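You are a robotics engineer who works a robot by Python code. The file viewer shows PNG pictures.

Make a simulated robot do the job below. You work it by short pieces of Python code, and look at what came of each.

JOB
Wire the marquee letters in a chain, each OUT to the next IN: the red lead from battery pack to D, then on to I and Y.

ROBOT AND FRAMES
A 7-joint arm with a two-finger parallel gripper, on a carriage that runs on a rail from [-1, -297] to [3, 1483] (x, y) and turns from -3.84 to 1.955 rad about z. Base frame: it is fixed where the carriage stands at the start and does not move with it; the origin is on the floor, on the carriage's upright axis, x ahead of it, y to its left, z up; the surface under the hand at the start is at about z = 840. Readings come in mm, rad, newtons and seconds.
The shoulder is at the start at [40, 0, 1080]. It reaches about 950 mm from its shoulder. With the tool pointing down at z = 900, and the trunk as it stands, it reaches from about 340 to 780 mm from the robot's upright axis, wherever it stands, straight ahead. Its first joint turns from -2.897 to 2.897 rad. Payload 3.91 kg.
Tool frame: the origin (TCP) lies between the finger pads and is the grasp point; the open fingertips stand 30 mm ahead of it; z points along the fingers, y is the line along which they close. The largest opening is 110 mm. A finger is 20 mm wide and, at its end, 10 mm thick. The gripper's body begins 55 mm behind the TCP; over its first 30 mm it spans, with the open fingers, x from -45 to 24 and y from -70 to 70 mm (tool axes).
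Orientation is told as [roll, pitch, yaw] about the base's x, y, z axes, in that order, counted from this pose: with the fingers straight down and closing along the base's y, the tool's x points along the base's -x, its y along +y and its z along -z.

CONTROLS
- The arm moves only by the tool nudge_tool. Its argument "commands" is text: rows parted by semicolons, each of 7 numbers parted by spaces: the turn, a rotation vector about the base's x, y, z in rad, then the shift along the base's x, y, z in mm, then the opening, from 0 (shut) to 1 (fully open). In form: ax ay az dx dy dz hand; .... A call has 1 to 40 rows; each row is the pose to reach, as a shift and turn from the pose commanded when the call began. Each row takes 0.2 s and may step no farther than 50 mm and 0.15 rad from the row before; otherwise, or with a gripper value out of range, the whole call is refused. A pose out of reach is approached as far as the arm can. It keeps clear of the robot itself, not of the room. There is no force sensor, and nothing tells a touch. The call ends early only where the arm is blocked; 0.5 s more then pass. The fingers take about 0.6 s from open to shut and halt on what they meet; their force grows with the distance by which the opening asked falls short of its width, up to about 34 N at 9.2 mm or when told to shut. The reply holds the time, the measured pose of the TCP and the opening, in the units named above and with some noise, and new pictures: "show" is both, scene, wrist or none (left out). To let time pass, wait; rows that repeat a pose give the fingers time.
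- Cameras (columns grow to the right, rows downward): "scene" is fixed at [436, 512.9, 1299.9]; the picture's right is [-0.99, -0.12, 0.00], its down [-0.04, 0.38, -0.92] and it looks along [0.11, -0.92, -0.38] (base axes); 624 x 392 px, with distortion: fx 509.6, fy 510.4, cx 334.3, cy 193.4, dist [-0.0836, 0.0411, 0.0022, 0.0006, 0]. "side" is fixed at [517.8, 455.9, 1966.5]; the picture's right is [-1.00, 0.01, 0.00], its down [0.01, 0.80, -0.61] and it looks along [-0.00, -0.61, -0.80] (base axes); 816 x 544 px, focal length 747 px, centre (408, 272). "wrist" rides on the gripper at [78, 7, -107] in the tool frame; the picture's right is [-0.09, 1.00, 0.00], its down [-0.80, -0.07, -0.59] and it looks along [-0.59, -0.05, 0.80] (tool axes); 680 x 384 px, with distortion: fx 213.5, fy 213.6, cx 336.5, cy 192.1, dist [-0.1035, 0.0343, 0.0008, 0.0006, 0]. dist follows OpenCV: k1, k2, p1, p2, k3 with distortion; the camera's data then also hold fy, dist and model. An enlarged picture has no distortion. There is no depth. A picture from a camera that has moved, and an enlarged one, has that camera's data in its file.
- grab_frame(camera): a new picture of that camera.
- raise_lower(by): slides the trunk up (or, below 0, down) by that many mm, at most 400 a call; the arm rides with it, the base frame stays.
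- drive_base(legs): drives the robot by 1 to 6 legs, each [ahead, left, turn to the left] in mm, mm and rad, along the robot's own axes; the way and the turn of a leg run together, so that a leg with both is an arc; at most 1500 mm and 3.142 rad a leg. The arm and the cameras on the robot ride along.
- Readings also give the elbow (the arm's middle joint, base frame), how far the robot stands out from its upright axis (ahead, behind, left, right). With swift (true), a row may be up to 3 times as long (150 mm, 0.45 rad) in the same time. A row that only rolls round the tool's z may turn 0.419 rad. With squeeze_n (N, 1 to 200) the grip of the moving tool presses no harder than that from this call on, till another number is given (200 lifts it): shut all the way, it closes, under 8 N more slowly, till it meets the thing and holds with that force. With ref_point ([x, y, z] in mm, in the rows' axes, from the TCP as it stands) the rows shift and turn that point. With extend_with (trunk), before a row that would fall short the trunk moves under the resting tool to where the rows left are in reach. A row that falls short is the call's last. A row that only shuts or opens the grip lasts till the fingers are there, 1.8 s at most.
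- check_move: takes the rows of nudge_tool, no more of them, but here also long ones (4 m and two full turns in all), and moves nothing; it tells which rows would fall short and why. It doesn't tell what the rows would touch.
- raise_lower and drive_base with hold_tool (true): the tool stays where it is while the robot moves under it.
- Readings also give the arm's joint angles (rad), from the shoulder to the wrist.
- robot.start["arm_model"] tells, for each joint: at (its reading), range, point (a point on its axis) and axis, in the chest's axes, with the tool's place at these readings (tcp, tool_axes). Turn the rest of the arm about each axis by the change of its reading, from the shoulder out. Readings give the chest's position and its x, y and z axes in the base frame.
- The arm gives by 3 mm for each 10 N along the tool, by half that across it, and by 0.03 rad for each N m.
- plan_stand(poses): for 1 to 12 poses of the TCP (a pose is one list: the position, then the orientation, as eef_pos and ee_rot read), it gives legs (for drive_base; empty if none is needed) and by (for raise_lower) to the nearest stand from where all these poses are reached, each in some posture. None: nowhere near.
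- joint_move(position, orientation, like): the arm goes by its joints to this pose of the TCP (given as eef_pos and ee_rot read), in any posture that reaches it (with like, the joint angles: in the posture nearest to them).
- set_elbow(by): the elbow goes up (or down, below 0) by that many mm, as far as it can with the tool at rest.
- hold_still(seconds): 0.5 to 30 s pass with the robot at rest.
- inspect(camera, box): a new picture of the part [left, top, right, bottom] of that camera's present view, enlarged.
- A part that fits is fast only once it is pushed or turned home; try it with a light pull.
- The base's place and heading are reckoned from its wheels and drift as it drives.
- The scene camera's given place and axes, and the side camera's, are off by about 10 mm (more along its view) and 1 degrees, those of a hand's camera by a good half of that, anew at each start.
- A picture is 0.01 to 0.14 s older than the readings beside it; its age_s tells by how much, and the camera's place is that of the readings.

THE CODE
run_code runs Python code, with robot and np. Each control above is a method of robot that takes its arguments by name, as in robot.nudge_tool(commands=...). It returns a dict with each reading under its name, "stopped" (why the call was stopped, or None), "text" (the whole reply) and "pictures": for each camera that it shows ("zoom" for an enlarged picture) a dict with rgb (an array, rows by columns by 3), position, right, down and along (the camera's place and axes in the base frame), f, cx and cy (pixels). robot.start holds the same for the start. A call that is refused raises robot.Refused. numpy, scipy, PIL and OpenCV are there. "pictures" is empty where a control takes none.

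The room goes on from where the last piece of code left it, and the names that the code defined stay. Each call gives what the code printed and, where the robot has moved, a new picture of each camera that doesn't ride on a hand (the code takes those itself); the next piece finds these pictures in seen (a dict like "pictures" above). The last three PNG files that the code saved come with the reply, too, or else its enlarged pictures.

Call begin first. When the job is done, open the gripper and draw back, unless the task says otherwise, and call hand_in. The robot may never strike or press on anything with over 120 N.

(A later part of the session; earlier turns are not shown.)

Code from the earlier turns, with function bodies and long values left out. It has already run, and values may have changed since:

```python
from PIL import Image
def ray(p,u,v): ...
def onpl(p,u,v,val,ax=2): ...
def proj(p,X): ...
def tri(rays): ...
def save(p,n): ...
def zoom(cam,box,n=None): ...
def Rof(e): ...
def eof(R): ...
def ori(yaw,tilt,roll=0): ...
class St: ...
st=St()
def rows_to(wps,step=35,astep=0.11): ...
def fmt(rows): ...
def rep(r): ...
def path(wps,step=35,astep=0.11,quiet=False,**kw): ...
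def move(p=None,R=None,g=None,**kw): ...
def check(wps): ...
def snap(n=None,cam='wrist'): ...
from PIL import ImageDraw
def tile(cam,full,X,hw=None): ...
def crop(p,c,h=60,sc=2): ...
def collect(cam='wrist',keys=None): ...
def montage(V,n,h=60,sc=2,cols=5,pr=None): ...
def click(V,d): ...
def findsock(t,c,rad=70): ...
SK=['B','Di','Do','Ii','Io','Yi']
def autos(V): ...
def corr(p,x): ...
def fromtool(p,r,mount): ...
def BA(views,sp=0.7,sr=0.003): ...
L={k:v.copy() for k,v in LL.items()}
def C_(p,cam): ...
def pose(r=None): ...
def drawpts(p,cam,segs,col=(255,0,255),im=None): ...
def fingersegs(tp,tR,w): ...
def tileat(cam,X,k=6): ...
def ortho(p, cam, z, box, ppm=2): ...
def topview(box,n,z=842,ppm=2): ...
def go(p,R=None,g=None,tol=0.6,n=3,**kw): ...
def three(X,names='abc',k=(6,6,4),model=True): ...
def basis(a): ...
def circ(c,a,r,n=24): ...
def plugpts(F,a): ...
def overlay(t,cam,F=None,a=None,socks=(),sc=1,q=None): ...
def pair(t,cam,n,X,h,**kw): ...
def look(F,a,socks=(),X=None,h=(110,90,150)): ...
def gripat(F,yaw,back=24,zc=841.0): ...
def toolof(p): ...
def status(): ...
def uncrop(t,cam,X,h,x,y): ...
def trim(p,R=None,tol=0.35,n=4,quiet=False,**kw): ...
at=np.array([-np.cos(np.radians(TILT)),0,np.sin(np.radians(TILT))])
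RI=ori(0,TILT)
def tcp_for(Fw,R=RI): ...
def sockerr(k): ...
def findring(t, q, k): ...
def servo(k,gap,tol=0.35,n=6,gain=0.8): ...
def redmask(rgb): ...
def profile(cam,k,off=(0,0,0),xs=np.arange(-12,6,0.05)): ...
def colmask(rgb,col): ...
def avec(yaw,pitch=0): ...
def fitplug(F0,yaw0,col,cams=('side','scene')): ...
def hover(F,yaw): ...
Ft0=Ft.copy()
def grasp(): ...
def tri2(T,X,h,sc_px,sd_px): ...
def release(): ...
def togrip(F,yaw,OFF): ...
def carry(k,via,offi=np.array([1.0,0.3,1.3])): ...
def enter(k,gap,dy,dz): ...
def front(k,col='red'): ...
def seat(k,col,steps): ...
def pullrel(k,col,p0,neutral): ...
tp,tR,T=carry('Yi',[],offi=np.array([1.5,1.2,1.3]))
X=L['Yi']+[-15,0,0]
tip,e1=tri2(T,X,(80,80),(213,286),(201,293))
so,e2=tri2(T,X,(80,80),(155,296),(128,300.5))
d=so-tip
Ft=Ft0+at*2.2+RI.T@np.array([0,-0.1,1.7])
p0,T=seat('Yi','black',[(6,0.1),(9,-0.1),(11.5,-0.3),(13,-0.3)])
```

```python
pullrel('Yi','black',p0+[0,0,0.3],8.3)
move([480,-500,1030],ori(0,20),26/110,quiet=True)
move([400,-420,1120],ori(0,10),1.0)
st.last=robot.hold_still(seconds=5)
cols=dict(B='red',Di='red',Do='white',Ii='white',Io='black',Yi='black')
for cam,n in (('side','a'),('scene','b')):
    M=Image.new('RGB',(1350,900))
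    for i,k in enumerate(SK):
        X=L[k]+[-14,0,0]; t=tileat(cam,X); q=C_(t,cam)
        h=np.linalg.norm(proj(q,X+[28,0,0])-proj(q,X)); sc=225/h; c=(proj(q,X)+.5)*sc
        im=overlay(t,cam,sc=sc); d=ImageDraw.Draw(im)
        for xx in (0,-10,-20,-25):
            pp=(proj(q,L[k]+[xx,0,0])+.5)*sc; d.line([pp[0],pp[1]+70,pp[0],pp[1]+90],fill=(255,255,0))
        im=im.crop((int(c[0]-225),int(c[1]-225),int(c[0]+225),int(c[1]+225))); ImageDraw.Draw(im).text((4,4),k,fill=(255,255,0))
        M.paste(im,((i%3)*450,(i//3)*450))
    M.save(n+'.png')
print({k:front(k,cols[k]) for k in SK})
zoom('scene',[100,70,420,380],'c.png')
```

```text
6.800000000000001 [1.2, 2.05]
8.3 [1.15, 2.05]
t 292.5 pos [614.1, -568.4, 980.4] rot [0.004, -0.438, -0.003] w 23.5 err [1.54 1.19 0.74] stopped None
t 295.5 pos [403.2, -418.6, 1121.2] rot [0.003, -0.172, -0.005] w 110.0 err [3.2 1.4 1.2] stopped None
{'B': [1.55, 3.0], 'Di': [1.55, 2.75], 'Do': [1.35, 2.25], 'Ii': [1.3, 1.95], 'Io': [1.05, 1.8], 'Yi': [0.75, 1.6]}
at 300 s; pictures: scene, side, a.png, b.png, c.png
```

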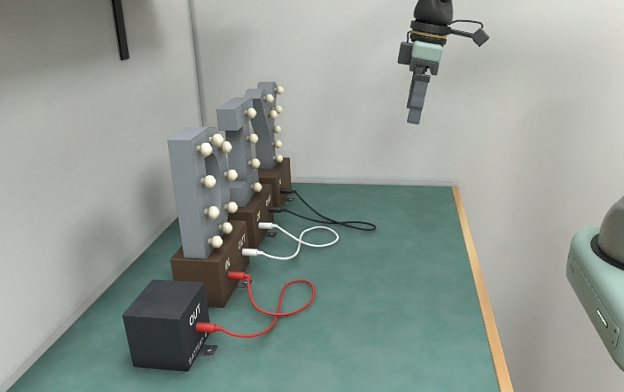

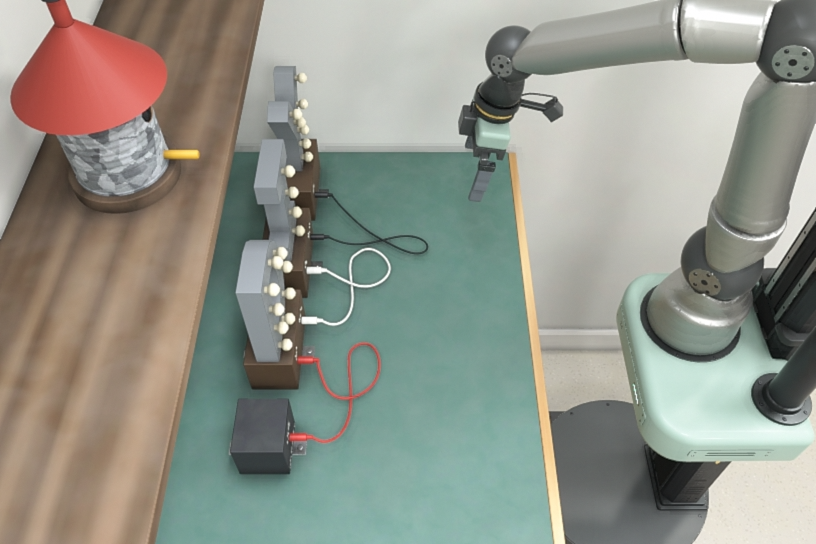

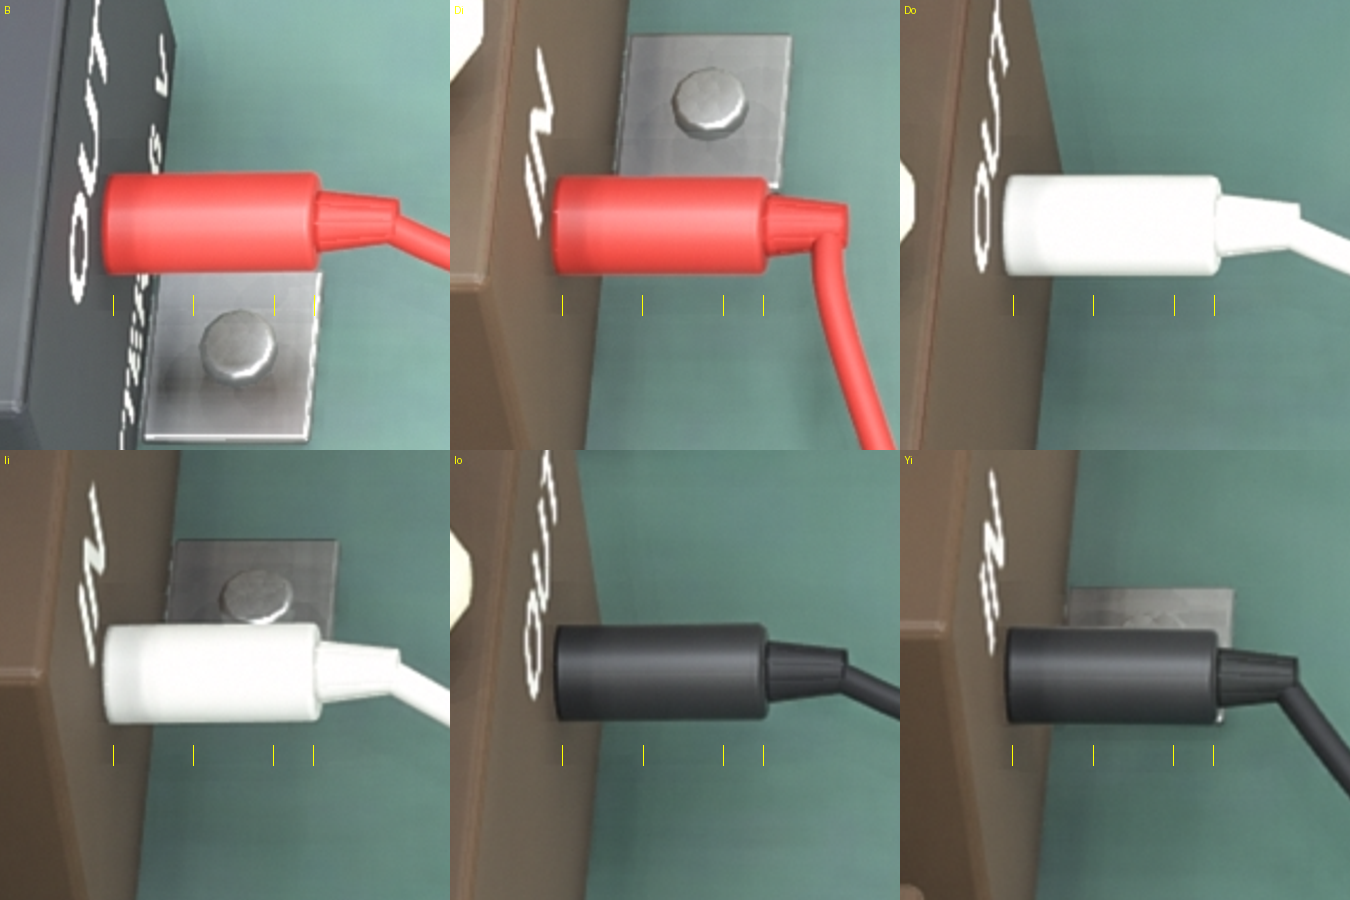

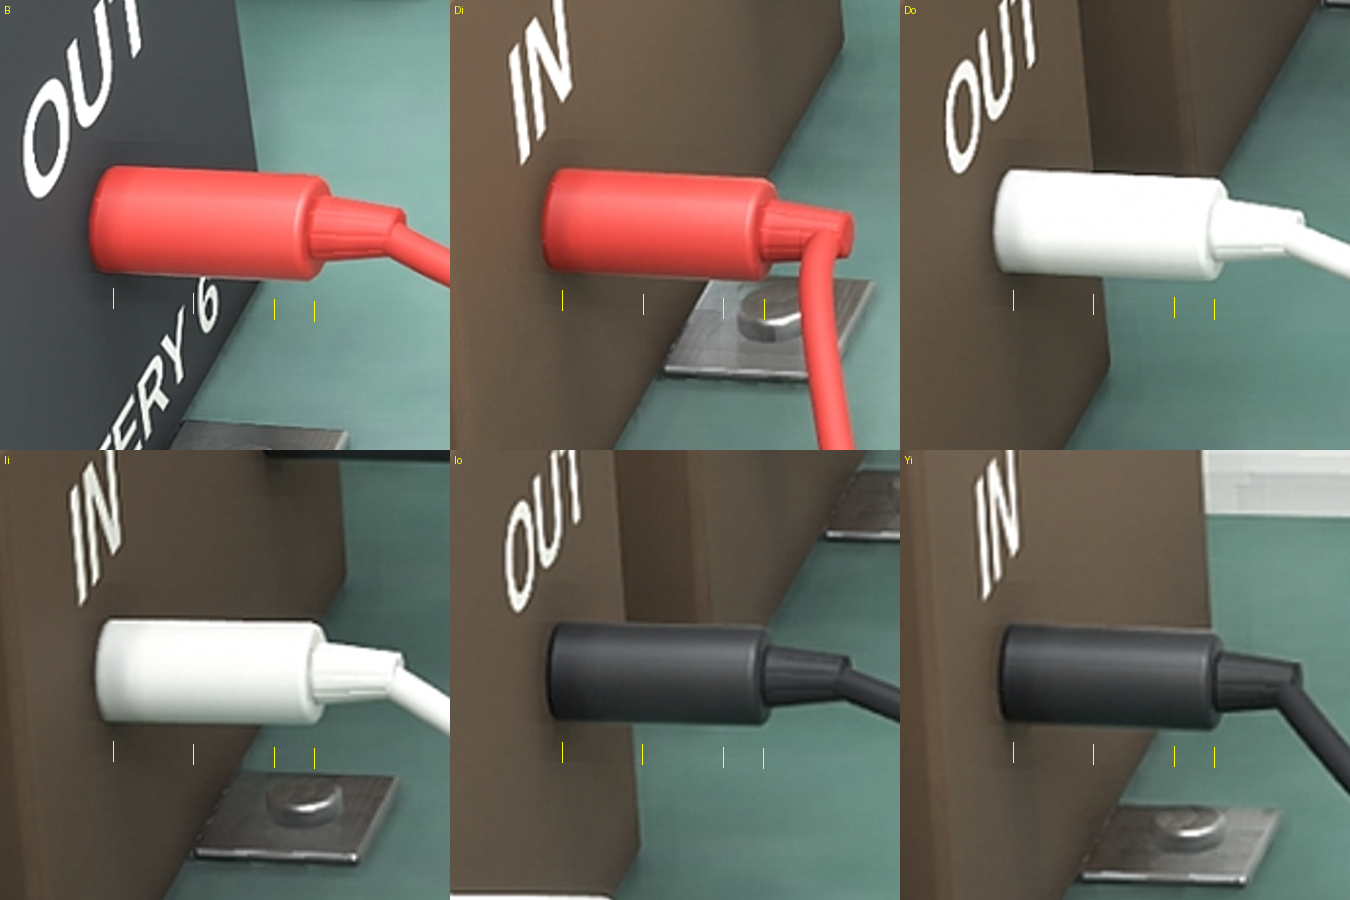

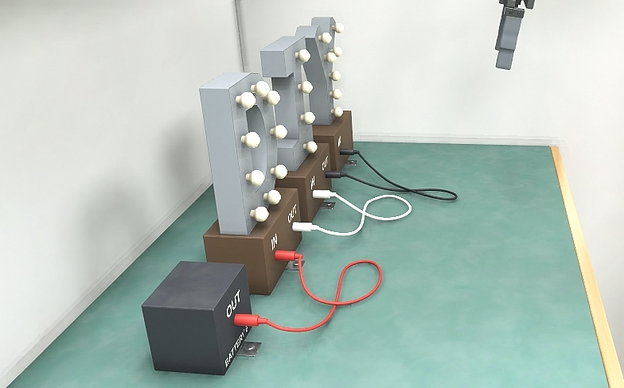

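Request:
hand_in()

```text
Handed in.
```

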